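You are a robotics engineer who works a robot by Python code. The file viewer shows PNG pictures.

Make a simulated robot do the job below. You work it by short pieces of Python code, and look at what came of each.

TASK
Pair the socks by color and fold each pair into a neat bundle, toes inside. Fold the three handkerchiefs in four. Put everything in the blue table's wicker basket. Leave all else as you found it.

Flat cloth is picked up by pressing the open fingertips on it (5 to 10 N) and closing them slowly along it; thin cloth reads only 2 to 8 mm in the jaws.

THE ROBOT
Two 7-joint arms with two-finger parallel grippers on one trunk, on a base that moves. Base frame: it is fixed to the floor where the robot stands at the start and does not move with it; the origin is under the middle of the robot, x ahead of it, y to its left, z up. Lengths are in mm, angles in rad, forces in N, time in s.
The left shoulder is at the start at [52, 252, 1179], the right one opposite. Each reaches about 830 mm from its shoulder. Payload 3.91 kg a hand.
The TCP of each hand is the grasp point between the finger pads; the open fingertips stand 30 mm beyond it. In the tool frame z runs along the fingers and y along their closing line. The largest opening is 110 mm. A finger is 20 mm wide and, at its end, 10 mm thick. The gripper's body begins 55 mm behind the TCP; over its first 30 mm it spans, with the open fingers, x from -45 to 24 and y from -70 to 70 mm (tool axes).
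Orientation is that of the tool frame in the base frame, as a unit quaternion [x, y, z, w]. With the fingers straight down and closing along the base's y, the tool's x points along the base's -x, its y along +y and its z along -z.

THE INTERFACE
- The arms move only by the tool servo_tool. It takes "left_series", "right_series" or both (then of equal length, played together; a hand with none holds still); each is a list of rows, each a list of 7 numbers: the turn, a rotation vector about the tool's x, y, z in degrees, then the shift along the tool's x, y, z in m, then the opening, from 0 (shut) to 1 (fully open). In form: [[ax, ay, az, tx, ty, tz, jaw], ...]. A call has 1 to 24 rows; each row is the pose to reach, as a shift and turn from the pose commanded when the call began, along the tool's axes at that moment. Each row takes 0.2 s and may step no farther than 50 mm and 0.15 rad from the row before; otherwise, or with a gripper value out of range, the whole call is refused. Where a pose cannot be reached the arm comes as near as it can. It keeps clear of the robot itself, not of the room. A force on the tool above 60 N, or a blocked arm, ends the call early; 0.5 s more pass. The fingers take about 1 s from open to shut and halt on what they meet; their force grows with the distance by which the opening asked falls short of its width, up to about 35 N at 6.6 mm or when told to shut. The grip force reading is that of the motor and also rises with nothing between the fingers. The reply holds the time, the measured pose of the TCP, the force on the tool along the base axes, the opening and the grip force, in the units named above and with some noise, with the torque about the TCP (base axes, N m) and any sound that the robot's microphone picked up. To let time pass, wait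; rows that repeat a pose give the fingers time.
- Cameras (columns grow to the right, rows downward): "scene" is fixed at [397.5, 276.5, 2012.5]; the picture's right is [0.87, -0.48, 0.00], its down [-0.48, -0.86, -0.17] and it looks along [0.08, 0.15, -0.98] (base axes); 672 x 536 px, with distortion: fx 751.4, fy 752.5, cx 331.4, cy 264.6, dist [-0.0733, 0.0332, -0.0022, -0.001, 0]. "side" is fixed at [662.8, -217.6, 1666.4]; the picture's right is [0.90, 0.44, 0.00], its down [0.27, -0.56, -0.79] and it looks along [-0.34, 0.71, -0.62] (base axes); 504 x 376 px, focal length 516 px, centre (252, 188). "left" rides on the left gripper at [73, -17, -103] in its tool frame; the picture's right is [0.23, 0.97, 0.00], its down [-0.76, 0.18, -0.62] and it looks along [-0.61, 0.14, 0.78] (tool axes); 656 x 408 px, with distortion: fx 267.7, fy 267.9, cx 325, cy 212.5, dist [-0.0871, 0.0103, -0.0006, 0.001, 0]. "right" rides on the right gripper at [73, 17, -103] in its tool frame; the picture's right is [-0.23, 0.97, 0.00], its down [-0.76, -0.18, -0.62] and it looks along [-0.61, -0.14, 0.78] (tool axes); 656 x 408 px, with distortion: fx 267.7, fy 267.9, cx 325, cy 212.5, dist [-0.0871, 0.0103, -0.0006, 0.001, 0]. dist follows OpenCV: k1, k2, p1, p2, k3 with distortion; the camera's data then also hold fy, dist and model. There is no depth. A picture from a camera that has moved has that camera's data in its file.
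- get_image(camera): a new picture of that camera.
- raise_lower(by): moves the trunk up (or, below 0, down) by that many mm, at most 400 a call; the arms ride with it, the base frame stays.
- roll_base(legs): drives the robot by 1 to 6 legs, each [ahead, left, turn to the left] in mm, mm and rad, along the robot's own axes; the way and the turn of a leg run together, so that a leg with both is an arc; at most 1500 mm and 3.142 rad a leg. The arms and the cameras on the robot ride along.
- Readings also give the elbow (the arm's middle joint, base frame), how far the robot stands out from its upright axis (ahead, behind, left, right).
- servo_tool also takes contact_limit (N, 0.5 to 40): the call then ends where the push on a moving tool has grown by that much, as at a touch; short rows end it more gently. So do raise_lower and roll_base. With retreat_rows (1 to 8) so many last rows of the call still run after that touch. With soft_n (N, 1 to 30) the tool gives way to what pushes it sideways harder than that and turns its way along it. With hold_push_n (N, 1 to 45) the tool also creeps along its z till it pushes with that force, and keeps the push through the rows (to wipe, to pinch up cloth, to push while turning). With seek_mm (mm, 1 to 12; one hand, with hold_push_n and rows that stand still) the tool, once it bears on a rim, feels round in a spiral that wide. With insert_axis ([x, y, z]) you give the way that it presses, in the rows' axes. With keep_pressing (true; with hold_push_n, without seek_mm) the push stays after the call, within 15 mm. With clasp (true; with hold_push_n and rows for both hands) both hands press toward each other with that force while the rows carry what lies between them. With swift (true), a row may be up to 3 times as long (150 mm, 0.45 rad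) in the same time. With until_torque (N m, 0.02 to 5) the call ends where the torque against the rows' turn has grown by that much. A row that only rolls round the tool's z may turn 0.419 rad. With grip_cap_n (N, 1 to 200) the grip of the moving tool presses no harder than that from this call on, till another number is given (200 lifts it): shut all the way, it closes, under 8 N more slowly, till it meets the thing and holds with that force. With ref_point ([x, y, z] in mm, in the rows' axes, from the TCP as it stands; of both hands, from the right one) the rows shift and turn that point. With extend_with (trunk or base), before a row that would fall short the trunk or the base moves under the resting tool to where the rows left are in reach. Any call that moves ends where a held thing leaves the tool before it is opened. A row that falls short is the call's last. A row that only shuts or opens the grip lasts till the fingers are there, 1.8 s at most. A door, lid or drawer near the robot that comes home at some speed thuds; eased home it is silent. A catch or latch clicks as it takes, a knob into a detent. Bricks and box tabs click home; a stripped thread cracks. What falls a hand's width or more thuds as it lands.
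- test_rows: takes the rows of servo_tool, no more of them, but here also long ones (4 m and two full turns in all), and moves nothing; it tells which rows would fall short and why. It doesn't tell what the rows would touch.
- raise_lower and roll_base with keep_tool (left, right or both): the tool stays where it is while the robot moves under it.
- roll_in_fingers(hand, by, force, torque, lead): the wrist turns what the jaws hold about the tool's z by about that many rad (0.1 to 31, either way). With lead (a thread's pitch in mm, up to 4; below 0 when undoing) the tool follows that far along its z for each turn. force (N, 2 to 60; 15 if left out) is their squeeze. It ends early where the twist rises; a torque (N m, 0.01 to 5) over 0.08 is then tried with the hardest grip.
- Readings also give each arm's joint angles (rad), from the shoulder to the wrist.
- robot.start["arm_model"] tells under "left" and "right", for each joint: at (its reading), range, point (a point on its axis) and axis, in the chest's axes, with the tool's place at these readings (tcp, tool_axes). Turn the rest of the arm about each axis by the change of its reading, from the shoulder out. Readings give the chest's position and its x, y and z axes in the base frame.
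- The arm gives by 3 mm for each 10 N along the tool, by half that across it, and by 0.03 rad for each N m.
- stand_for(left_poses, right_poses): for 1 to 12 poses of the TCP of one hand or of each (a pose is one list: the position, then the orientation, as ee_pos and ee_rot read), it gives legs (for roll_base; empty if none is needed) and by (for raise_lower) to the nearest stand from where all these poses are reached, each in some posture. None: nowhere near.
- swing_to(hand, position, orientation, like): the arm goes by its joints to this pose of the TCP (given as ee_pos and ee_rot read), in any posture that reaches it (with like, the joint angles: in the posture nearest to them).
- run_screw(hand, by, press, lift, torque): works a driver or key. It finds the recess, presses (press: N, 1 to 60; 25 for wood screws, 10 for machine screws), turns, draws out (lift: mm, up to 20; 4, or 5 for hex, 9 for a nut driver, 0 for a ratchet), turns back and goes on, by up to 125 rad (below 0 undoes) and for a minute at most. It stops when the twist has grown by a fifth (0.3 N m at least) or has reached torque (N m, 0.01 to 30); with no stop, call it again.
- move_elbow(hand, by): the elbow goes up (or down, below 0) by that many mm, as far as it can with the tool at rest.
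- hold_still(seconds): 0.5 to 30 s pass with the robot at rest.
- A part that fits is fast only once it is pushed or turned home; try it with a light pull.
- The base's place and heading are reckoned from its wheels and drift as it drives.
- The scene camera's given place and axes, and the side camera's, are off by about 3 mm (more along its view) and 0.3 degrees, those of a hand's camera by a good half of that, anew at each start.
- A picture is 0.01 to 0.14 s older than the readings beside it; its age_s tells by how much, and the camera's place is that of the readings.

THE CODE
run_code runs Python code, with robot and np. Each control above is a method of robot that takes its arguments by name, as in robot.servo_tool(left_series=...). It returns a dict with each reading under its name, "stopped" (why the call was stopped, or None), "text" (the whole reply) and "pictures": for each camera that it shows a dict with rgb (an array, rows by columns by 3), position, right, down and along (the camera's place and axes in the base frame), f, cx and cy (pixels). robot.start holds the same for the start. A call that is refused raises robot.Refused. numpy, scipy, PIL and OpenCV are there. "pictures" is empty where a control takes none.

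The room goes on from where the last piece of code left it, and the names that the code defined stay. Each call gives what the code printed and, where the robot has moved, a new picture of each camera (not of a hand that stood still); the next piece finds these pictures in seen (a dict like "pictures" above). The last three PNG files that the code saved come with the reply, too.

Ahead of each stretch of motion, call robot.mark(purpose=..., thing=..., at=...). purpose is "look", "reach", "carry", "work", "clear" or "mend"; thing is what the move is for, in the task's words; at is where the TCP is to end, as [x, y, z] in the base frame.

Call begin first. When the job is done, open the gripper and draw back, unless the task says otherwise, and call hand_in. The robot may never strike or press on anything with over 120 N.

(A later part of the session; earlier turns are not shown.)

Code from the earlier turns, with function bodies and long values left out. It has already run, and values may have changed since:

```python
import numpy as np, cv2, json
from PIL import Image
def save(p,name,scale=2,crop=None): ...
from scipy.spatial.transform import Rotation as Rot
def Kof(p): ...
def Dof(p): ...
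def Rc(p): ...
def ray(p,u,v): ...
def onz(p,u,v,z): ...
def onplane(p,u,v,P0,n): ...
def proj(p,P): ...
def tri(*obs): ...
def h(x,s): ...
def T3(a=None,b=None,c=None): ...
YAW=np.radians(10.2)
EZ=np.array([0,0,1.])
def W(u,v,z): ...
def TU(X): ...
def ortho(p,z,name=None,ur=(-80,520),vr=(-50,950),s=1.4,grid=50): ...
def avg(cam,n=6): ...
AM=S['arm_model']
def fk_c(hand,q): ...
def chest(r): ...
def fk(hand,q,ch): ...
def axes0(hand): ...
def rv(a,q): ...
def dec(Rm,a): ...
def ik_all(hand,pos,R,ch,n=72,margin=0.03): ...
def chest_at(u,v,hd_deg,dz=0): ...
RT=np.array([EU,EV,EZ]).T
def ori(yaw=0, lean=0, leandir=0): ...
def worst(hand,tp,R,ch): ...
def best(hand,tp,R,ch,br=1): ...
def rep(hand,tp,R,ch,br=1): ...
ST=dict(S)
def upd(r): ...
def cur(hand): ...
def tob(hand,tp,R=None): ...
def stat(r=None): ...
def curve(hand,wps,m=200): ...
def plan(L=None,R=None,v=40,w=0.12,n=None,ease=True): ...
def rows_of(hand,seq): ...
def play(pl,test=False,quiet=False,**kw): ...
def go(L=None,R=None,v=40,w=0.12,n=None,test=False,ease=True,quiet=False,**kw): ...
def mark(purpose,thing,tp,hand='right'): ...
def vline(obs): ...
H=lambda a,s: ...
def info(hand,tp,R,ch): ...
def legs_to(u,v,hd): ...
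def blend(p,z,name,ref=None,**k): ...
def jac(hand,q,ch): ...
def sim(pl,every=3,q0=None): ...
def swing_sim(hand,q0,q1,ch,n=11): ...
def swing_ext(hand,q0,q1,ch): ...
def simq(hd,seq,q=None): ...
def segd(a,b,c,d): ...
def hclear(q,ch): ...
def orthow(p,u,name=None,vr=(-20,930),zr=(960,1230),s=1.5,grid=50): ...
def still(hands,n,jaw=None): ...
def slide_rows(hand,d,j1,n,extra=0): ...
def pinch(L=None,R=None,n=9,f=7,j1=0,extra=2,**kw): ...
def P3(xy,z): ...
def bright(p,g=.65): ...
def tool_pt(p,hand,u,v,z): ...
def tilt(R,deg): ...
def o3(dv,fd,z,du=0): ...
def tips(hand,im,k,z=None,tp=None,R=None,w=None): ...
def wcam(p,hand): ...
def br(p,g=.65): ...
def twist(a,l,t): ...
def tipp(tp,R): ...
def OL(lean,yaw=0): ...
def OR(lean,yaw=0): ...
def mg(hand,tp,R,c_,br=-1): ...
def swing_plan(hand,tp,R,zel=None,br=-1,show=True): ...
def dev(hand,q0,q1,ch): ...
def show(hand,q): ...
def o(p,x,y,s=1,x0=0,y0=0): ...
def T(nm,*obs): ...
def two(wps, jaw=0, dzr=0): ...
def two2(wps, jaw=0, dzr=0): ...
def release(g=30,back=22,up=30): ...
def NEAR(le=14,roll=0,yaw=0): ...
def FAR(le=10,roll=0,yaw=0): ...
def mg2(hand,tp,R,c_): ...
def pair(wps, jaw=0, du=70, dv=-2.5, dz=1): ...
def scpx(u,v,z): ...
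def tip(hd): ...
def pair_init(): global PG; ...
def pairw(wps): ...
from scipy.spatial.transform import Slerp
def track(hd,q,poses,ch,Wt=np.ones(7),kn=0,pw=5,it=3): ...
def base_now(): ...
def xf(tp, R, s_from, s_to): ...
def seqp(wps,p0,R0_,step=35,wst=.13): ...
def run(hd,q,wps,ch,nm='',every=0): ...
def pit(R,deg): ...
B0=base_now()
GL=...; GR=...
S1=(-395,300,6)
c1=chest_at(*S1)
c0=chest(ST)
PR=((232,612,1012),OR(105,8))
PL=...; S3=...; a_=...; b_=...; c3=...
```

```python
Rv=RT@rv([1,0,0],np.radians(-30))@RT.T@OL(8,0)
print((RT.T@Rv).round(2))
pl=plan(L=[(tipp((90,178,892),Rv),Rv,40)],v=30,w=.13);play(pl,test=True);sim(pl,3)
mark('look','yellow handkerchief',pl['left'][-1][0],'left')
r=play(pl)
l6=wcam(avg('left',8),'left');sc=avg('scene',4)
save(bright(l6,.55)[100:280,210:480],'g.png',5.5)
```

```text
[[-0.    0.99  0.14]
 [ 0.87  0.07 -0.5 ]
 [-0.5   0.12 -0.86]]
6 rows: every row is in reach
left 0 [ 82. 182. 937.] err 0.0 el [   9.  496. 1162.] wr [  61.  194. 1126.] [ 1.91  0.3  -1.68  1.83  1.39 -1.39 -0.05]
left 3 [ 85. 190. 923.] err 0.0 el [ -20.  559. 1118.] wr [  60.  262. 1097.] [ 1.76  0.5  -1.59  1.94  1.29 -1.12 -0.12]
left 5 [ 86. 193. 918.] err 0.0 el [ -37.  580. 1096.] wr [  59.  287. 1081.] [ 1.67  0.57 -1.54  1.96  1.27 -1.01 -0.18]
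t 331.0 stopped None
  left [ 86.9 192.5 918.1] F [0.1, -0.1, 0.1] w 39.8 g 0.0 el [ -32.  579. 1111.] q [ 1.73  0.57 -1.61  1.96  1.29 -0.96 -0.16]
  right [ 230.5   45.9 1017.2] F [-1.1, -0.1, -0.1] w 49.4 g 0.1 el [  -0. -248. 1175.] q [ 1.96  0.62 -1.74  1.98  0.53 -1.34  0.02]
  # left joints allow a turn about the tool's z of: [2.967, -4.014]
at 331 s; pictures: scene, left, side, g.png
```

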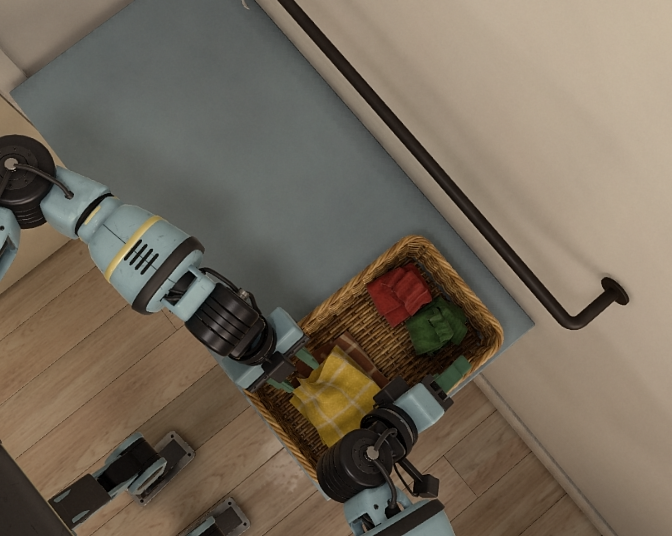

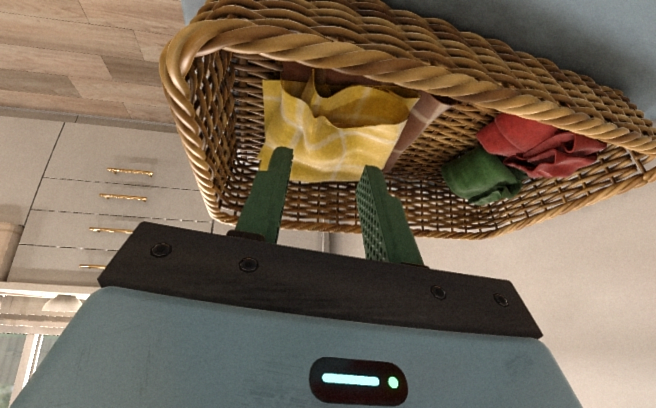

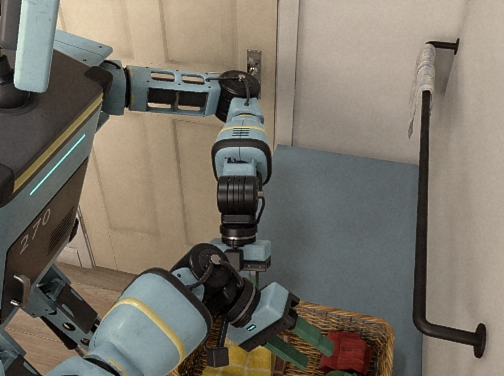

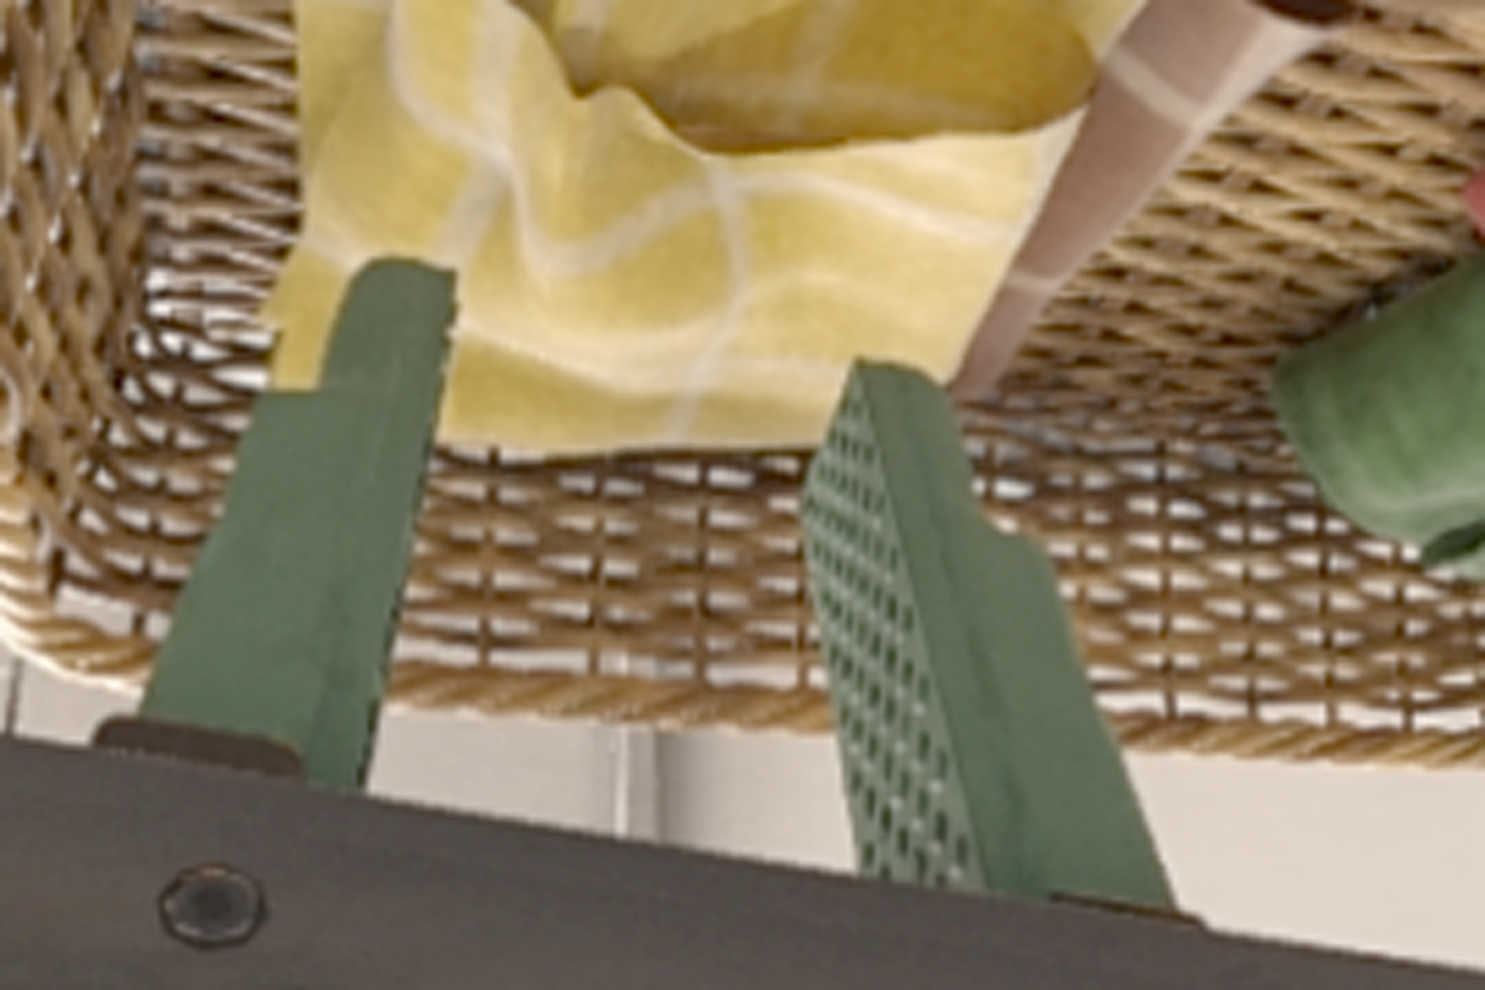

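```python
import inspect
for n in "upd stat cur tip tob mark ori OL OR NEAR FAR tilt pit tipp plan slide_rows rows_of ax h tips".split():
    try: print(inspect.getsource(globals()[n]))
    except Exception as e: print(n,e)
save(bright(l6,.55)[40:200,220:460],'a.png',4)
sc=avg('scene');sd=avg('side')
save(bright(sc),'b.png',2);save(bright(sd),'c.png',2)
```

```text
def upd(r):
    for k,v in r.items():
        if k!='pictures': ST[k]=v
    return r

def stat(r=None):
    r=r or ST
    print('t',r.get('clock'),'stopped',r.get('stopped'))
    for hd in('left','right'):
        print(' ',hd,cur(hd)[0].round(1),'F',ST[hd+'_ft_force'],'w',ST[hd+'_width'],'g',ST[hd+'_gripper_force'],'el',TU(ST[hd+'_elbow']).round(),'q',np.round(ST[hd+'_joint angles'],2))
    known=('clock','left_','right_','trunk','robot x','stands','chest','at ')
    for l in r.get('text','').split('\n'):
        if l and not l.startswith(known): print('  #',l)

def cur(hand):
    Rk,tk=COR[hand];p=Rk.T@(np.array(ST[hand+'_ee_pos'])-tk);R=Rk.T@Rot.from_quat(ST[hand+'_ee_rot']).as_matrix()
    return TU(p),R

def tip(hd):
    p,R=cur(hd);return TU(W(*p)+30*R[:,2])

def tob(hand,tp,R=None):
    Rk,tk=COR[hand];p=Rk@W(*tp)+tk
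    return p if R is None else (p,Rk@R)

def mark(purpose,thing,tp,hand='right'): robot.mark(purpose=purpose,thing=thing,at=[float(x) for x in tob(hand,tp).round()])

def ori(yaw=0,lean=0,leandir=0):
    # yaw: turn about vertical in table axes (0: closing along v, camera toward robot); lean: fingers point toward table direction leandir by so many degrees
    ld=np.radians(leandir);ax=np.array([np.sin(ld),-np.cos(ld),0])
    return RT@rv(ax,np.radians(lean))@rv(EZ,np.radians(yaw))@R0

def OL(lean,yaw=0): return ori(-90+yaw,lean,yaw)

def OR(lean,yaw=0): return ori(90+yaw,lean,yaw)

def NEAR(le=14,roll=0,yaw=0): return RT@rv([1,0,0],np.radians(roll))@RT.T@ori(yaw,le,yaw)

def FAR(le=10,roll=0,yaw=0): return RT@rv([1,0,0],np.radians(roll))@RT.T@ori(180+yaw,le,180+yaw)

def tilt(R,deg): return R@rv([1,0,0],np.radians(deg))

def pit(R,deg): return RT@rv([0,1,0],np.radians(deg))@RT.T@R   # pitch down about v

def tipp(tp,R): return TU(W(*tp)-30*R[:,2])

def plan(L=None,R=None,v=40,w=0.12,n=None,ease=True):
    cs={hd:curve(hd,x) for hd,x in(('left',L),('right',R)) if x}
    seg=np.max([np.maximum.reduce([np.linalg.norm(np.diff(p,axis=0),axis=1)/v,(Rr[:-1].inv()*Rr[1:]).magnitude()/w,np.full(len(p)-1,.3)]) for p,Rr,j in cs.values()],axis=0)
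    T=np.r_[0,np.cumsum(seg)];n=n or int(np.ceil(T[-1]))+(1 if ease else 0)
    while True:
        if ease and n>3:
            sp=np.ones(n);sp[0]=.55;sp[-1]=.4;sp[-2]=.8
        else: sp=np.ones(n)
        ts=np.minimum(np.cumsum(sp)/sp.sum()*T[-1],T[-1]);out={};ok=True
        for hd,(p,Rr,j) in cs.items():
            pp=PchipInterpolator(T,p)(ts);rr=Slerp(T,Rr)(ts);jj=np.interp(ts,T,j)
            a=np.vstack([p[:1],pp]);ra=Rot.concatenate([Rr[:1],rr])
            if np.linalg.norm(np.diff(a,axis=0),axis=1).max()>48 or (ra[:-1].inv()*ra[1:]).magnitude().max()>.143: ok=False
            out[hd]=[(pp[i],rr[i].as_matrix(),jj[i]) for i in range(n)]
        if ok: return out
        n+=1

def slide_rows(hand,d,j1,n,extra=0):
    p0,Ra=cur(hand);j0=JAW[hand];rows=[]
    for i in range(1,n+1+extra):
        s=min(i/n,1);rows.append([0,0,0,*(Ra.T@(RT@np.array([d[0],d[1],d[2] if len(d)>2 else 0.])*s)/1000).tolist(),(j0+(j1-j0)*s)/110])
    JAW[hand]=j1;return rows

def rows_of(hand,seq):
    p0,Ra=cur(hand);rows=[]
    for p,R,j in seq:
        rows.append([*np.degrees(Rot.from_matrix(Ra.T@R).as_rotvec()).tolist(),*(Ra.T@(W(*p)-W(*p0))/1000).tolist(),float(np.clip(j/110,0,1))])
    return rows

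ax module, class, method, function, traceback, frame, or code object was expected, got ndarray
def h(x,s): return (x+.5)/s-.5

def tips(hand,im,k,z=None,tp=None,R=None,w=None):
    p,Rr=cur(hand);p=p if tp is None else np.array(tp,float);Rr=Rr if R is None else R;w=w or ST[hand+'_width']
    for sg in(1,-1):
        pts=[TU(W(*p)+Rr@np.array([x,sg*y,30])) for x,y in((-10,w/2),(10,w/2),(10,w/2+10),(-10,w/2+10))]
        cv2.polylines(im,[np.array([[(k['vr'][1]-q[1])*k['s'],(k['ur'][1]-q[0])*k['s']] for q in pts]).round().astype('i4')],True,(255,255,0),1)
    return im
at 331 s; pictures: a.png, b.png, c.png
```

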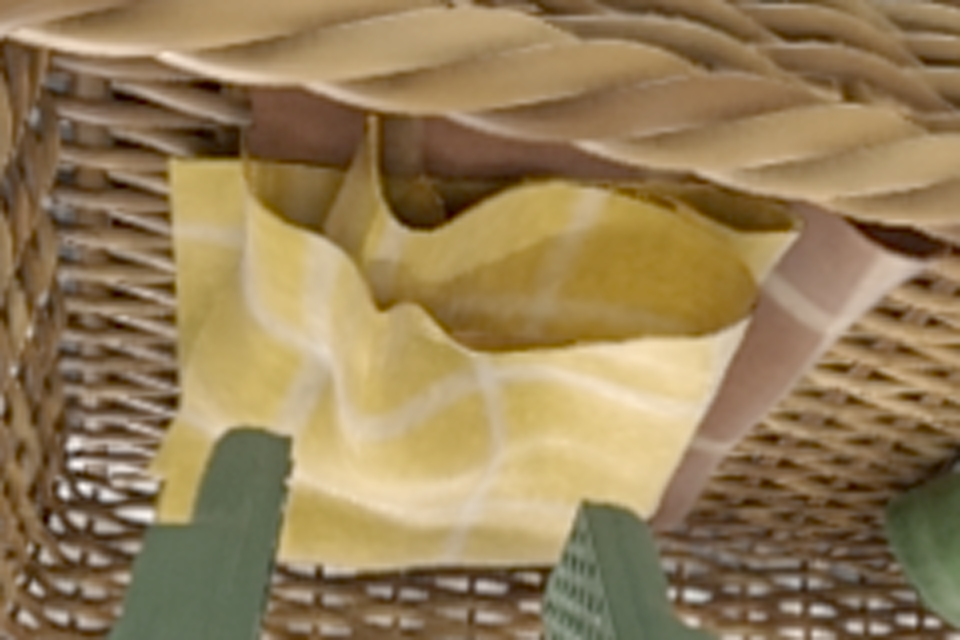

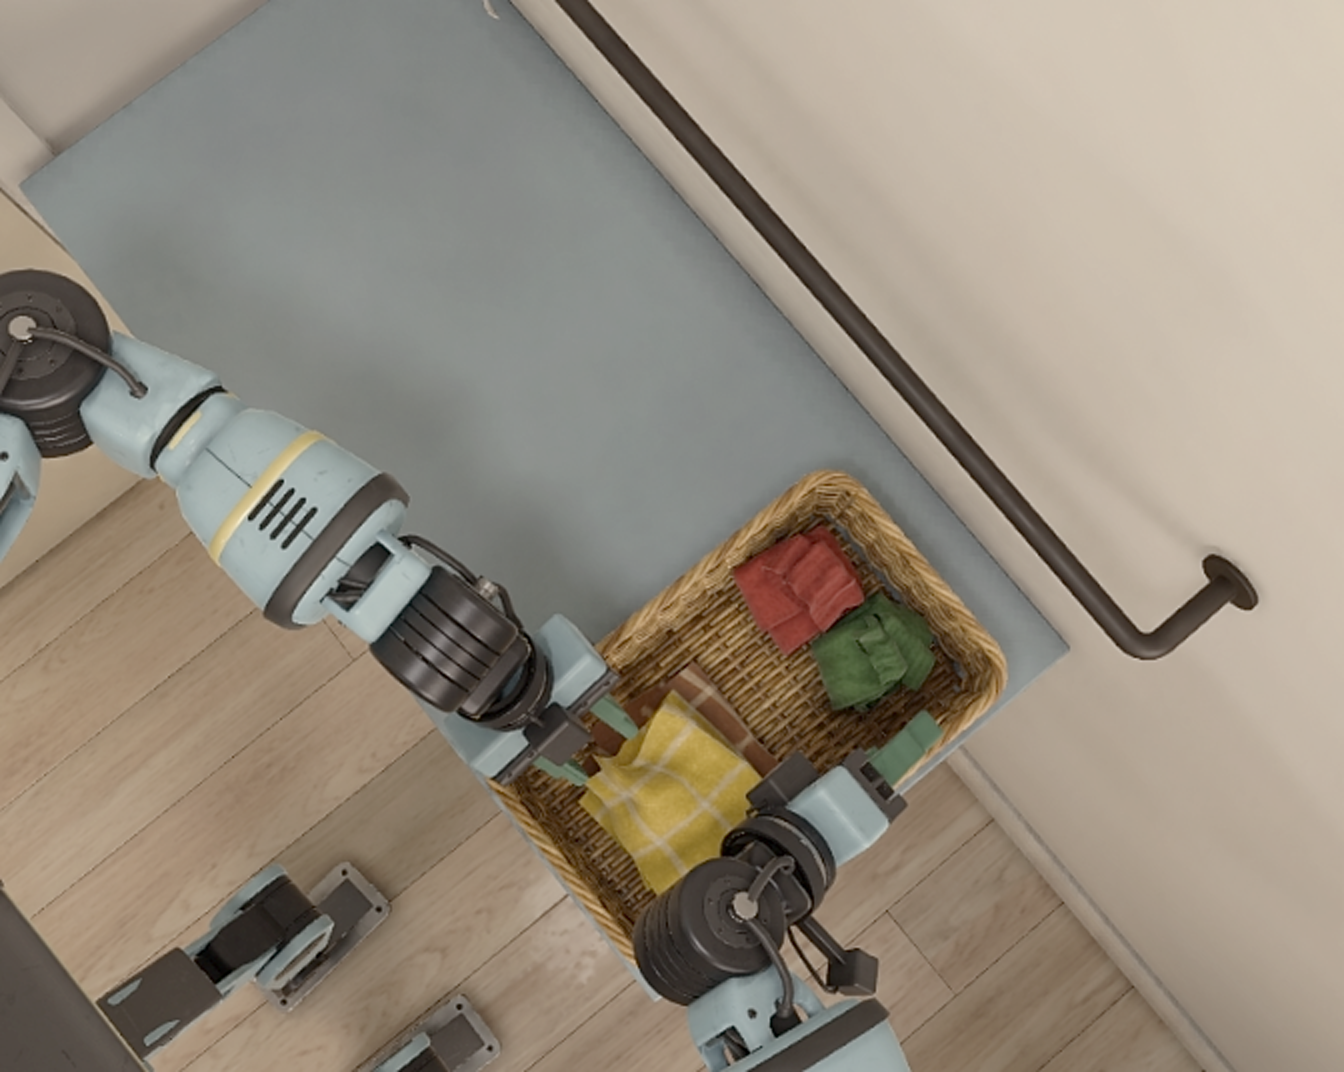

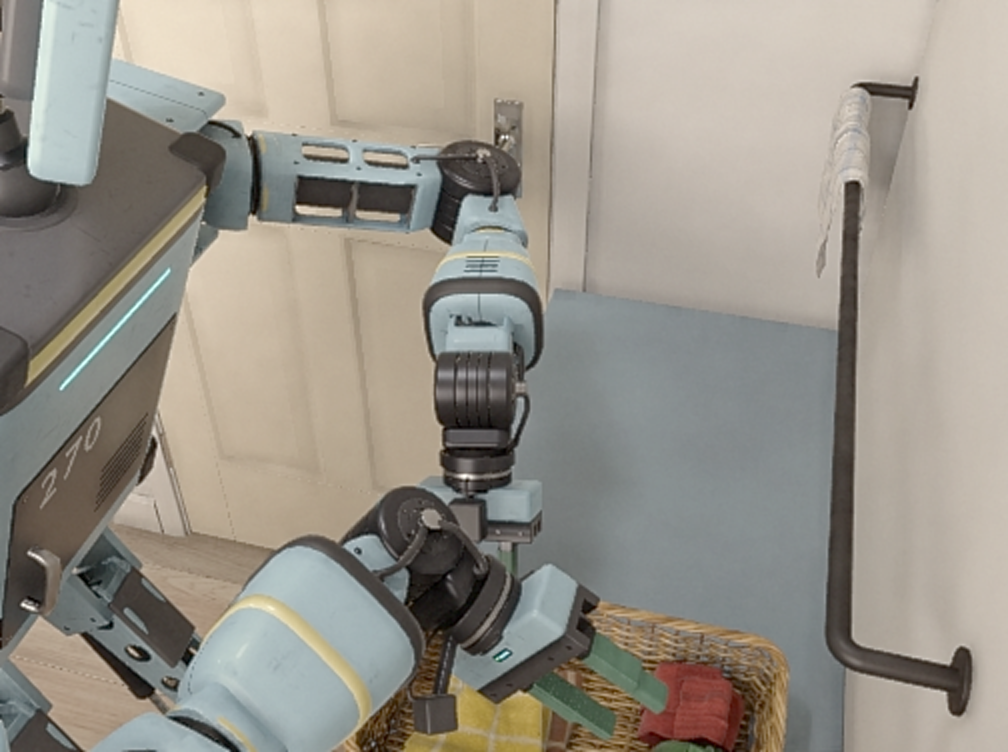

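```python
pts={'A':(245,160),'B':(255,205),'C':(340,245),'D':(380,305),'E':(410,305),'F':(470,350),'F2':(600,343),'G':(745,320),'H':(795,230),'IL':(372,118),'IR?':(420,180),'OR':(170,160)}
print(TU(l6['position']))
im=cv2.resize(bright(sc)[320:460,270:410],None,fx=7,fy=7,interpolation=cv2.INTER_CUBIC)
for n,(x,y) in pts.items():
    ob=o(l6,x,y,4,220,40);row=[]
    for z in(820,830,840,850,860,870):
        P=onz(*ob,z);row.append(TU(P).round()[:2].tolist());px=np.ravel(proj(sc,P))
        c=(int((px[0]-270+.5)*7),int((px[1]-320+.5)*7));cv2.circle(im,c,3 if z!=850 else 5,(255,0,0) if z!=820 else (0,0,255),-1)
    cv2.putText(im,n,c,0,.6,(0,255,255),2)
    print(n,row)
Image.fromarray(im).save('a.png')
```

```text
[ 57.00632851 305.53382548 967.7       ]
A [[64.0, 167.0], [64.0, 177.0], [63.0, 186.0], [63.0, 195.0], [62.0, 205.0], [62.0, 214.0]]
B [[67.0, 157.0], [66.0, 167.0], [66.0, 178.0], [65.0, 188.0], [64.0, 198.0], [64.0, 208.0]]
C [[84.0, 151.0], [82.0, 162.0], [80.0, 172.0], [78.0, 183.0], [77.0, 193.0], [75.0, 204.0]]
D [[95.0, 137.0], [92.0, 149.0], [90.0, 160.0], [87.0, 171.0], [85.0, 183.0], [82.0, 194.0]]
E [[101.0, 139.0], [98.0, 150.0], [95.0, 161.0], [92.0, 173.0], [89.0, 184.0], [86.0, 195.0]]
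F [[117.0, 128.0], [113.0, 140.0], [109.0, 152.0], [105.0, 164.0], [101.0, 176.0], [96.0, 188.0]]
F2 [[143.0, 138.0], [137.0, 149.0], [131.0, 160.0], [125.0, 172.0], [119.0, 183.0], [114.0, 195.0]]
G [[169.0, 153.0], [161.0, 163.0], [153.0, 173.0], [146.0, 184.0], [138.0, 194.0], [131.0, 204.0]]
H [[164.0, 178.0], [157.0, 186.0], [150.0, 195.0], [142.0, 204.0], [135.0, 212.0], [128.0, 221.0]]
IL [[83.0, 181.0], [81.0, 189.0], [80.0, 198.0], [78.0, 206.0], [76.0, 215.0], [74.0, 223.0]]
IR? [[94.0, 170.0], [92.0, 180.0], [89.0, 189.0], [87.0, 198.0], [84.0, 207.0], [82.0, 216.0]]
OR [[52.0, 164.0], [52.0, 174.0], [52.0, 183.0], [53.0, 193.0], [53.0, 202.0], [53.0, 212.0]]
at 331 s; pictures: a.png
```

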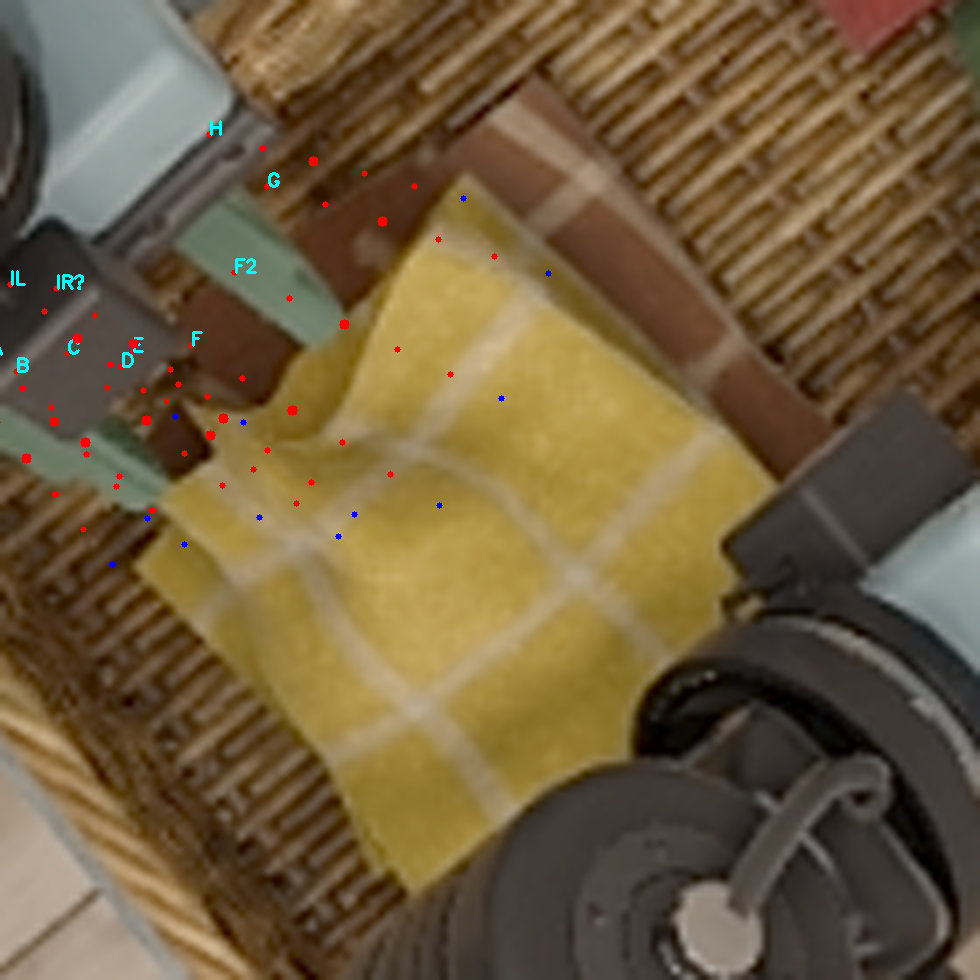

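```python
B0=base_now();S3=(-315,355,26);print(B0)
pL,RL=xf((235,781,1005),OL(97,22),S3,B0);pR,RR=xf((232,597,1012),OR(105,8),S3,B0)
print(pL.round(),pR.round())
sw=swing_plan('left',pL,RL,zel=930)
q0=np.array(ST['left_joint angles']);q1=np.array(sw['like']);ch=chest(ST)
for s in np.linspace(0,1,11):
    pp,Rr,pts=fk('left',q0+(q1-q0)*s,ch);print(round(s,1),'tip',TU(pp+30*Rr[:,2]).round(),'body',TU(pp-55*Rr[:,2]+70*Rr[:,1]).round(),TU(pp-55*Rr[:,2]-70*Rr[:,1]).round())
run('right',ST['right_joint angles'],[(pR,RR)],ch)
print(AM['left']['range'])
```

```text
(np.float64(-354.90149307789534), np.float64(157.02939282529434), np.float64(2.3477757133650288))
[ 320.  327. 1005.] [ 243.  159. 1012.]
left [ 1.73  0.57 -1.61  1.96  1.29 -0.96 -0.16] -> [ 1.03  0.35 -0.79  1.58 -0.8  -0.68 -0.21]
   0.0 tcp [ 86. 192. 919.] cam [ 72. 317. 964.] el [ -32.  579. 1111.] wr [  60.  286. 1082.]
   0.12 tcp [135. 180. 931.] cam [109. 306. 966.] el [ -34.  571. 1088.] wr [  70.  281. 1078.]
   0.25 tcp [180. 176. 949.] cam [142. 302. 971.] el [ -38.  563. 1064.] wr [  80.  279. 1073.]
   0.38 tcp [221. 182. 968.] cam [172. 306. 979.] el [ -45.  555. 1041.] wr [  91.  280. 1066.]
   0.5 tcp [256. 198. 986.] cam [196. 318. 988.] el [ -54.  548. 1018.] wr [ 102.  284. 1057.]
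   0.62 tcp [ 284.  223. 1001.] cam [213. 336. 994.] el [-65. 540. 996.] wr [ 112.  291. 1044.]
   0.75 tcp [ 304.  255. 1010.] cam [223. 360. 998.] el [-78. 532. 975.] wr [ 121.  302. 1027.]
   0.88 tcp [ 316.  290. 1011.] cam [225. 387. 997.] el [-93. 525. 954.] wr [ 127.  316. 1007.]
   1.0 tcp [ 320.  326. 1005.] cam [220. 414. 993.] el [-111.  518.  935.] wr [131. 332. 982.]
0.0 tip [ 90. 177. 893.] body [148. 224. 974.] [  9. 215. 957.]
0.1 tip [134. 166. 904.] body [175. 217. 993.] [ 42. 204. 951.]
0.2 tip [176. 160. 920.] body [ 199.  215. 1012.] [ 76. 197. 948.]
0.3 tip [215. 161. 938.] body [ 219.  219. 1032.] [111. 194. 947.]
0.4 tip [250. 170. 957.] body [ 235.  228. 1050.] [144. 197. 948.]
0.5 tip [281. 185. 975.] body [ 247.  241. 1064.] [176. 206. 949.]
0.6 tip [306. 206. 991.] body [ 256.  257. 1075.] [204. 220. 950.]
0.7 tip [ 325.  233. 1003.] body [ 260.  275. 1081.] [229. 241. 949.]
0.8 tip [ 339.  262. 1010.] body [ 262.  293. 1082.] [250. 266. 945.]
0.9 tip [ 347.  294. 1012.] body [ 260.  311. 1078.] [265. 296. 939.]
1.0 tip [ 350.  326. 1009.] body [ 257.  328. 1068.] [274. 328. 929.]
 right err 0 q [ 1.77  0.04 -2.01  1.47 -0.3  -1.9   0.4 ] el [  30.  -63. 1103.] vmax -63.0 zmin 1103.0 hc  J6min -1.9 J4 1.47 1.97
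[[-1.15192, 2.96706], [-0.40143, 2.56563], [-2.56563, 2.56563], [0.03491, 2.51327], [-2.86234, 2.86234], [-2.00713, 2.00713], [-3.00197, 3.00197]]
at 331 s; pictures: none, as the robot has not moved
```

```python
GL=OL(120,22);GR=OR(120,8)
qL=np.array(sw['like']);qR=run('right',ST['right_joint angles'],[(pR,RR)],ch)
print('right pts',[TU(x).round() for x in fk('right',qR,ch)[2]])
print('chest now',TU(ch[0]).round(),'model',TU(chest_at(*B0)[0]).round())
for s in np.linspace(0,1,6):
    S=tuple(np.array(B0)+(np.array(S3)-B0)*s);c=chest_at(*S)
    p,R,pts=fk('left',qL,c);print(round(s,1),'L tip',TU(p+30*R[:,2]).round(),'el',TU(pts[3]).round(),'hc',round(hclear(qL,c)),'R tip',TU(fk('right',qR,c)[0]).round())
c3=chest_at(*S3)
gL=np.array([334,824,1051.]);gR=np.array([333,627,1062.])
aL=RT.T@GL[:,2];aR=RT.T@GR[:,2]
q2L=run('left',qL,[(gL-45*aL,GL),(gL,GL)],c3,'grasp');q2R=run('right',qR,[(gR-45*aR,GR),(gR,GR)],c3,'grasp')
q3L=run('left',q2L,[(tipp((305,812,1110),GL),GL)],c3,'pull');q3R=run('right',q2R,[(tipp((322,616,1120),GR),GR)],c3,'pull')
sw2=swing_plan('right',pR,RR,zel=1000)
```

```text
right err 0 q [ 1.77  0.04 -2.01  1.47 -0.3  -1.9   0.4 ] el [  30.  -63. 1103.] vmax -63.0 zmin 1103.0 hc  J6min -1.9 J4 1.47 1.97
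right pts [array([-297.,  -19., 1179.]), array([-294.,  -89., 1179.]), array([-196.,  -90., 1160.]), array([  30.,  -63., 1103.]), array([  62.,   22., 1055.]), array([ 67., 209., 963.]), array([118., 194., 977.])]
chest now [-323.  162. 1187.] model [-322.  158. 1187.]
0.0 L tip [ 350.  323. 1008.] el [-110.  514.  935.] hc 352 R tip [ 244.  156. 1012.]
0.2 L tip [ 342.  420. 1008.] el [-132.  573.  935.] hc 295 R tip [ 250.  245. 1012.]
0.4 L tip [ 330.  516. 1008.] el [-156.  629.  935.] hc 242 R tip [ 252.  334. 1012.]
0.6 L tip [ 312.  609. 1008.] el [-181.  682.  935.] hc 193 R tip [ 250.  422. 1012.]
0.8 L tip [ 291.  701. 1008.] el [-207.  733.  935.] hc 151 R tip [ 244.  509. 1012.]
1.0 L tip [ 265.  790. 1008.] el [-234.  780.  935.] hc 117 R tip [ 234.  595. 1012.]
grasp left err 0 q [ 1.38  0.09 -0.89  0.68 -1.9  -0.73  1.01] el [-121.  736. 1013.] vmax 765.0 zmin 932.0 hc 115 J6min -0.73 J4 0.68 1.46
grasp right err 0 q [ 1.79 -0.07 -2.07  0.94 -0.41 -1.62  0.55] el [ 111.  337. 1109.] vmax 337.0 zmin 1100.0 hc  J6min -1.86 J4 0.94 1.35
pull left err 0 q [ 1.16  0.19 -0.67  1.25 -1.67 -0.54  0.5 ] el [-177.  754.  959.] vmax 754.0 zmin 959.0 hc 110 J6min -0.66 J4 0.92 1.25
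pull right err 0 q [ 1.9   0.03 -2.05  1.26 -0.39 -1.77  0.43] el [ 133.  313. 1147.] vmax 323.0 zmin 1128.0 hc  J6min -1.77 J4 1.11 1.26
right [ 1.96  0.62 -1.74  1.98  0.53 -1.34  0.02] -> [ 1.37  0.11 -1.48  1.44 -0.84 -1.65  0.04]
   0.0 tcp [ 236.   48. 1018.] cam [ 153.  -37. 1077.] el [   0. -247. 1175.] wr [  81.   47. 1127.]
   0.12 tcp [ 255.   64. 1018.] cam [ 164.  -20. 1069.] el [   9. -228. 1154.] wr [  88.   67. 1108.]
   0.25 tcp [ 269.   79. 1018.] cam [ 1.71e+02 -1.00e+00  1.06e+03] el [  15. -208. 1132.] wr [  92.   88. 1087.]
   0.38 tcp [ 278.   95. 1018.] cam [ 174.   17. 1050.] el [  17. -188. 1109.] wr [  95.  108. 1067.]
   0.5 tcp [ 282.  110. 1019.] cam [ 172.   36. 1039.] el [  17. -167. 1086.] wr [  95.  129. 1046.]
   0.62 tcp [ 280.  124. 1018.] cam [ 167.   54. 1027.] el [  14. -146. 1062.] wr [  92.  150. 1025.]
   0.75 tcp [ 274.  137. 1017.] cam [ 158.   72. 1014.] el [   7. -125. 1040.] wr [  88.  170. 1004.]
   0.88 tcp [ 263.  150. 1015.] cam [ 145.   89. 1000.] el [  -2. -104. 1017.] wr [ 81. 191. 983.]
   1.0 tcp [ 248.  161. 1012.] cam [129. 106. 986.] el [-15. -84. 997.] wr [ 71. 211. 963.]
at 331 s; pictures: none, as the robot has not moved
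```

```python
print({k_:v for k_,v in ST.items() if not k_.startswith(('left','right','text'))})
for n,(x,y) in {'w1a':(345,865),'w1b':(390,910),'w1c':(283,1008),'w2a':(460,995),'w2b':(500,1045)}.items():
    for z in(100,250):
        P=TU(onz(*o(sc,x,y,2),z));rel=rv(EZ,-np.radians(B0[2]))@(P-[B0[0],B0[1],0]);print(n,z,P.round(),'rel',rel.round(),'at S3',xf(P,np.eye(3),B0,S3)[0].round())
```

```text
bot x, y, heading': [-66.1, 228.7, 0.219], 'stands out': [630.0, 280.0, 470.0, 490.0], 'chest position': [-35.3, 239.3, 1187.0], 'chest axes': [[0.9035, 0.2001, -0.379], [-0.2162, 0.9763, -0.0001], [0.37, 0.0821, 0.9254]], 'pictures': {'scene': {'position': array([ 397.5,  276.5, 2012.5]), 'right': array([ 0.8747, -0.4846,  0.    ]), 'down': array([-0.4772, -0.8613, -0.1746]), 'along': array([ 0.0846,  0.1528, -0.9846]), 'f': 751.4, 'cx': 331.4, 'cy': 264.6, 'fy': 752.5, 'dist': array([-0.0733,  0.0332, -0.0022, -0.001 ,  0.    ]), 'model': 'radial', 'age_s': 0.085, 'rgb': array([[[159, 142, 123],
        [161, 143, 125],
        [161, 142, 124],
        ...,
        [197, 181, 158],
        [197, 182, 159],
        [197, 181, 158]],

       [[158, 140, 123],
        [161, 143, 124],
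        [160, 143, 124],
        ...,
        [196, 180, 156],
        [196, 180, 157],
        [196, 179, 156]],

       [[160, 142, 124],
        [161, 142, 125],
        [160, 142, 124],
        ...,
        [195, 178, 155],
        [197, 180, 157],
        [197, 180, 157]],

       ...,

       [[123, 141, 140],
        [120, 138, 138],
        [118, 134, 134],
        ...,
        [125, 109,  93],
        [126, 110,  93],
        [123, 107,  90]],

       [[121, 139, 139],
        [119, 136, 136],
        [120, 134, 132],
        ...,
        [124, 109,  92],
        [124, 109,  91],
        [125, 110,  92]],

       [[121, 138, 137],
        [120, 137, 136],
        [120, 133, 128],
        ...,
        [123, 107,  90],
        [121, 106,  88],
        [122, 108,  89]]], shape=(536, 672, 3), dtype=uint8)}, 'right': {'position': array([ 222.4,   71.8, 1399.6]), 'right': array([0.2263, 0.974 , 0.0103]), 'down': array([ 0.7582, -0.1827,  0.6258]), 'along': array([ 0.6114, -0.1338, -0.7799]), 'f': 267.7, 'cx': 325.0, 'cy': 212.5, 'fy': 267.9, 'dist': array([-0.0871,  0.0103, -0.0006,  0.001 ,  0.    ]), 'model': 'radial', 'age_s': 0.044, 'rgb': array([[[ 70,  59,  53],
        [ 71,  60,  53],
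        [ 71,  59,  53],
        ...,
        [129,  42,  32],
        [133,  42,  32],
        [135,  43,  32]],

       [[ 70,  58,  53],
        [ 71,  59,  54],
        [ 71,  59,  54],
        ...,
        [131,  43,  32],
        [136,  44,  34],
        [140,  47,  36]],

       [[ 70,  58,  53],
        [ 71,  59,  53],
        [ 70,  59,  52],
        ...,
        [135,  45,  34],
        [139,  47,  36],
        [144,  50,  39]],

       ...,

       [[ 53,  62,  60],
        [ 53,  62,  61],
        [ 55,  64,  64],
        ...,
        [121, 129, 127],
        [121, 128, 126],
        [121, 128, 126]],

       [[ 45,  53,  52],
        [ 44,  52,  52],
        [ 45,  53,  54],
        ...,
        [120, 129, 128],
        [121, 130, 127],
        [121, 130, 127]],

       [[ 41,  48,  47],
        [ 40,  47,  48],
        [ 42,  49,  50],
        ...,
        [120, 129, 126],
        [121, 130, 127],
        [120, 129, 127]]], shape=(408, 656, 3), dtype=uint8)}, 'left': {'position': array([ 181.7,  330.9, 1424.8]), 'right': array([-2.284e-01,  9.736e-01, -8.000e-04]), 'down': array([0.7671, 0.1805, 0.6157]), 'along': array([ 0.5995,  0.1399, -0.788 ]), 'f': 267.7, 'cx': 325.0, 'cy': 212.5, 'fy': 267.9, 'dist': array([-0.0871,  0.0103, -0.0006,  0.001 ,  0.    ]), 'model': 'radial', 'age_s': 0.043, 'rgb': array([[[150, 136, 120],
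        [156, 140, 124],
        [159, 142, 125],
        ...,
        [233, 202, 170],
        [230, 199, 166],
        [227, 203, 164]],

       [[175, 162, 142],
        [176, 160, 143],
        [181, 165, 148],
        ...,
        [231, 202, 170],
        [228, 199, 168],
        [227, 201, 166]],

       [[168, 155, 135],
        [171, 157, 137],
        [175, 159, 141],
        ...,
        [227, 198, 165],
        [226, 197, 166],
        [226, 198, 165]],

       ...,

       [[255, 246, 224],
        [255, 245, 222],
        [255, 246, 223],
        ...,
        [207, 187, 168],
        [196, 178, 159],
        [196, 178, 158]],

       [[254, 244, 221],
        [253, 241, 219],
        [255, 242, 219],
        ...,
        [209, 189, 170],
        [204, 184, 166],
        [203, 184, 165]],

       [[252, 243, 220],
        [254, 243, 221],
        [255, 244, 221],
        ...,
        [209, 191, 171],
        [204, 185, 166],
        [203, 183, 166]]], shape=(408, 656, 3), dtype=uint8)}, 'side': {'position': array([ 662.8, -217.6, 1666.4]), 'right': array([0.9004, 0.4351, 0.    ]), 'down': array([ 0.2692, -0.5571, -0.7856]), 'along': array([-0.3418,  0.7073, -0.6187]), 'f': 516.5, 'cx': 252.0, 'cy': 188.0, 'age_s': 0.099, 'rgb': array([[[230, 217, 196],
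        [232, 219, 196],
        [236, 223, 198],
        ...,
        [182, 169, 154],
        [179, 167, 153],
        [179, 168, 152]],

       [[232, 221, 200],
        [231, 218, 197],
        [231, 218, 196],
        ...,
        [182, 167, 154],
        [181, 168, 155],
        [180, 168, 155]],

       [[229, 219, 198],
        [234, 221, 202],
        [234, 220, 200],
        ...,
        [179, 167, 152],
        [182, 169, 153],
        [181, 167, 154]],

       ...,

       [[149, 127, 107],
        [122, 108,  94],
        [ 75,  71,  64],
        ...,
        [162, 150, 138],
        [162, 148, 136],
        [164, 151, 140]],

       [[152, 142, 125],
        [ 87,  82,  74],
        [ 66,  69,  65],
        ...,
        [160, 147, 136],
        [161, 148, 137],
        [162, 150, 140]],

       [[ 87,  86,  80],
        [ 68,  73,  71],
        [ 54,  61,  60],
        ...,
        [164, 150, 140],
        [162, 148, 138],
        [163, 150, 137]]], shape=(376, 504, 3), dtype=uint8)}}, 'arm_model': {'left': {'at': [0.76044, 2.37208, 0.30055, 1.98584, -0.54559, 1.80275, -2.62934], 'range': [[-1.15192, 2.96706], [-0.40143, 2.56563], [-2.56563, 2.56563], [0.03491, 2.51327], [-2.86234, 2.86234], [-2.00713, 2.00713], [-3.00197, 3.00197]], 'point': [[20.0, 182.0, 0.0], [20.0, 252.0, 0.0], [-29.4, 321.5, 52.0], [-128.2, 477.2, 197.4], [-66.1, 447.0, 273.5], [80.8, 347.8, 384.0], [101.2, 347.6, 332.9]], 'axis': [[0.0, -1.0, 0.0], [0.7245, 0.0, 0.6892], [0.495, -0.6958, -0.5204], [0.6725, 0.6861, -0.2775], [-0.703, 0.4751, -0.5291], [0.455, 0.8724, 0.1788], [-0.3703, 0.0027, 0.9289]], 'slides': [False, False, False, False, False, False, False], 'tcp': [151.2, 347.2, 207.5], 'tool_axes': [[-0.9289, -0.0016, -0.3703], [-0.0005, 1.0, -0.0031], [0.3703, -0.0027, -0.9289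]]}, 'right': {'at': [2.45865, -0.01623, -1.09729, 1.56539, -1.03323, 1.97013, -1.32662], 'range': [[-1.15192, 2.96706], [-0.40143, 2.56563], [-2.56563, 2.56563], [0.03491, 2.51327], [-2.86234, 2.86234], [-2.00713, 2.00713], [-3.00197, 3.00197]], 'point': [[20.0, -182.0, 0.0], [20.0, -252.0, 0.0], [83.0, -250.4, 77.4], [219.1, -219.9, 266.4], [202.8, -132.1, 317.3], [127.7, 53.8, 375.9], [148.8, 54.4, 325.1]], 'axis': [[0.0, -1.0, 0.0], [0.7758, 0.0, -0.631], [0.631, 0.0163, 0.7756], [-0.6857, -0.4559, 0.5674], [-0.3594, 0.89, 0.2807], [-0.8948, -0.2432, -0.3745], [0.3839, 0.0094, -0.9233]], 'slides': [False, False, False, False, False, False, False], 'tcp': [200.6, 55.6, 200.5], 'tool_axes': [[-0.9234, -0.0015, -0.3839], [-0.005, 1.0, 0.0081], [0.3839, 0.0094, -0.9233]]}}}
w1a 100 [-254.  306.  100.] rel [107. 145. 100.] at S3 [-282.  532.  100.]
w1a 250 [-225.  292.  250.] rel [135. 129. 250.] at S3 [-250.  531.  250.]
w1b 100 [-244.  227.  100.] rel [114.  66. 100.] at S3 [-241.  464.  100.]
w1b 250 [-216.  219.  250.] rel [141.  56. 250.] at S3 [-213.  467.  250.]
w1c 100 [-420.  216.  100.] rel [-63.  62. 100.] at S3 [-399.  383.  100.]
w1c 250 [-379.  209.  250.] rel [-22.  53. 250.] at S3 [-358.  393.  250.]
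w2a 100 [-239.   91.  100.] rel [113. -71. 100.] at S3 [-183.  341.  100.]
w2a 250 [-212.   94.  250.] rel [140. -69. 250.] at S3 [-159.  354.  250.]
w2b 100 [-238.   13.  100.] rel [ 111. -149.  100.] at S3 [-150.  270.  100.]
w2b 250 [-211.   21.  250.] rel [ 138. -141.  250.] at S3 [-129.  289.  250.]
at 331 s; pictures: none, as the robot has not moved
```

```python
mark('reach','white handkerchief',(334,824,1051),'left')
r=upd(robot.swing_to(**sw));stat(r)
assert not r['stopped']
pl_=plan(L=[(cur('left')[0],cur('left')[1],56)],R=[(pR,RR,56)],v=45,w=.14)
r=play(pl_)
qL=np.array(ST['left_joint angles']);print('hc at S3',hclear(qL,chest_at(*S3)),TU(fk('left',qL,chest_at(*S3))[2][3]).round(), base_now(), TU(chest(ST)[0]))
if not r['stopped'] and hclear(qL,chest_at(*S3))>95:
    r=upd(robot.roll_base(legs=[twist(*legs_to(*S3))]));stat(r);print(base_now())
    l1=wcam(avg('left'),'left');r1=wcam(avg('right'),'right');save(bright(l1,.8),'a.png');save(bright(r1,.8),'b.png')
```

```text
t 334.5 stopped None
  left [ 319.6  326.3 1004.5] F [-0.1, -0.6, -0.7] w 39.8 g 0.0 el [ -59.  569. 1030.] q [ 1.42  0.54 -1.41  1.57 -0.69 -0.99  0.23]
  right [ 230.6   45.6 1017.3] F [-0.9, 0.0, -0.1] w 49.4 g 0.0 el [  -0. -248. 1176.] q [ 1.96  0.62 -1.74  1.98  0.53 -1.34  0.02]
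t 336.5 stopped None
  left [ 319.8  326.9 1005. ] F [0.0, -0.7, -0.5] w 55.7 g 0.1 el [ -59.  570. 1030.] q [ 1.42  0.54 -1.4   1.58 -0.69 -0.98  0.23]
  right [ 243.7  158.9 1011.5] F [-1.2, 0.4, -0.3] w 55.4 g 0.0 el [  30.  -59. 1103.] q [ 1.77  0.03 -2.02  1.44 -0.29 -1.89  0.41]
  # left joints allow a turn about the tool's z of: [4.014, -4.538]
  # right joints allow a turn about the tool's z of: [3.142, -2.443]
hc at S3 16.499112291850818 [-208.  850. 1030.] (np.float64(-354.90149307789534), np.float64(157.02939282529434), np.float64(2.3477757133650288)) [-322.61275054  161.98994779 1186.8       ]
at 336 s; pictures: scene, right, left, side
```

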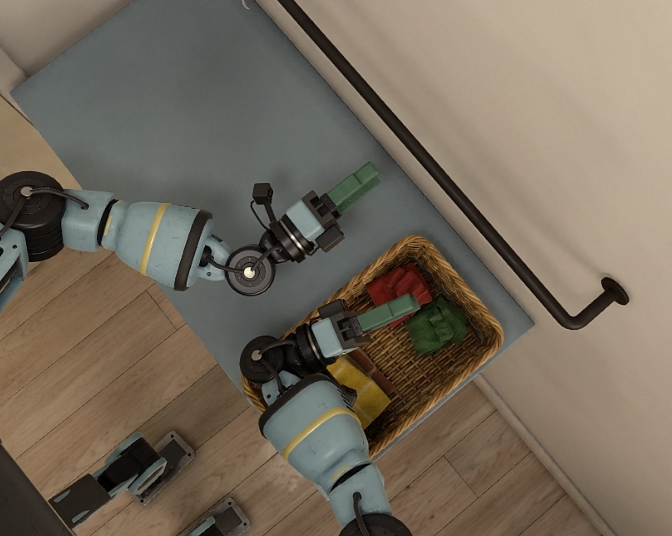

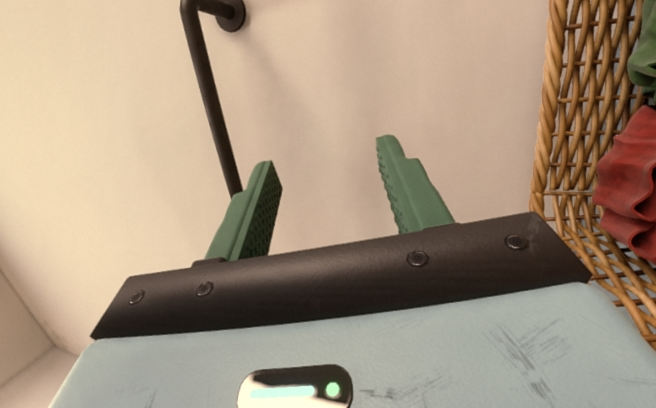

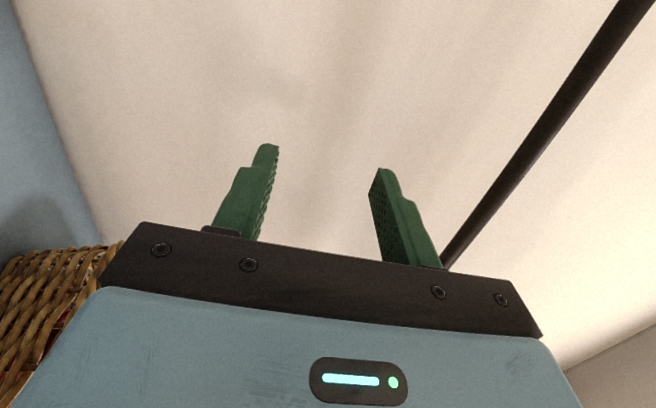

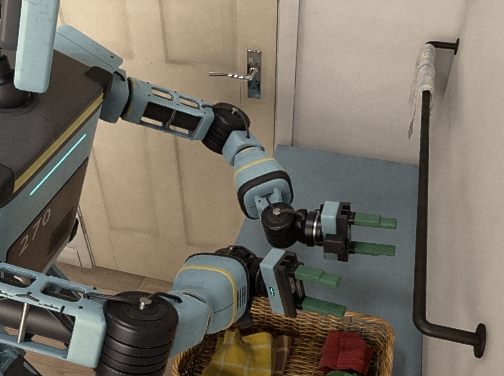

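```python
r=upd(robot.move_elbow(hand='left',by=-102));stat(r)
qL=np.array(ST['left_joint angles']);hc=hclear(qL,chest_at(*S3));print('hc at S3',hc,TU(fk('left',qL,chest_at(*S3))[2][3]).round(), base_now(), TU(chest(ST)[0]))
if not r['stopped'] and hc>100:
    r=upd(robot.roll_base(legs=[twist(*legs_to(*S3))]));stat(r);print(base_now())
    l1=wcam(avg('left'),'left');r1=wcam(avg('right'),'right');save(bright(l1,.8),'a.png');save(bright(r1,.8),'b.png')
```

```text
t 338.0 stopped None
  left [ 319.8  326.  1005.8] F [-0.3, -0.3, -0.6] w 55.7 g 0.1 el [-116.  510.  929.] q [ 1.    0.33 -0.74  1.58 -0.79 -0.65 -0.26]
  right [ 243.8  158.8 1011.9] F [-1.0, 0.5, -0.6] w 55.4 g 0.0 el [  30.  -59. 1104.] q [ 1.77  0.03 -2.02  1.44 -0.29 -1.89  0.41]
hc at S3 126.43701434817048 [-235.  772.  928.] (np.float64(-354.90149307789534), np.float64(157.02939282529434), np.float64(2.3477757133650288)) [-322.86271509  161.73010606 1187.3       ]
t 340.3 stopped None
  left [ 240.9  784.9 1005.2] F [0.1, -0.6, -0.5] w 55.7 g 0.0 el [-231.  776.  928.] q [ 1.    0.32 -0.74  1.57 -0.8  -0.66 -0.26]
  right [ 238.   603.1 1011.5] F [-0.7, 0.3, -0.8] w 55.4 g 0.0 el [ 132.  316. 1104.] q [ 1.77  0.03 -2.02  1.44 -0.29 -1.89  0.41]
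(np.float64(-310.40680391605156), np.float64(359.1443666307769), np.float64(26.01093265226803))
at 340 s; pictures: scene, right, left, side, a.png, b.png
```

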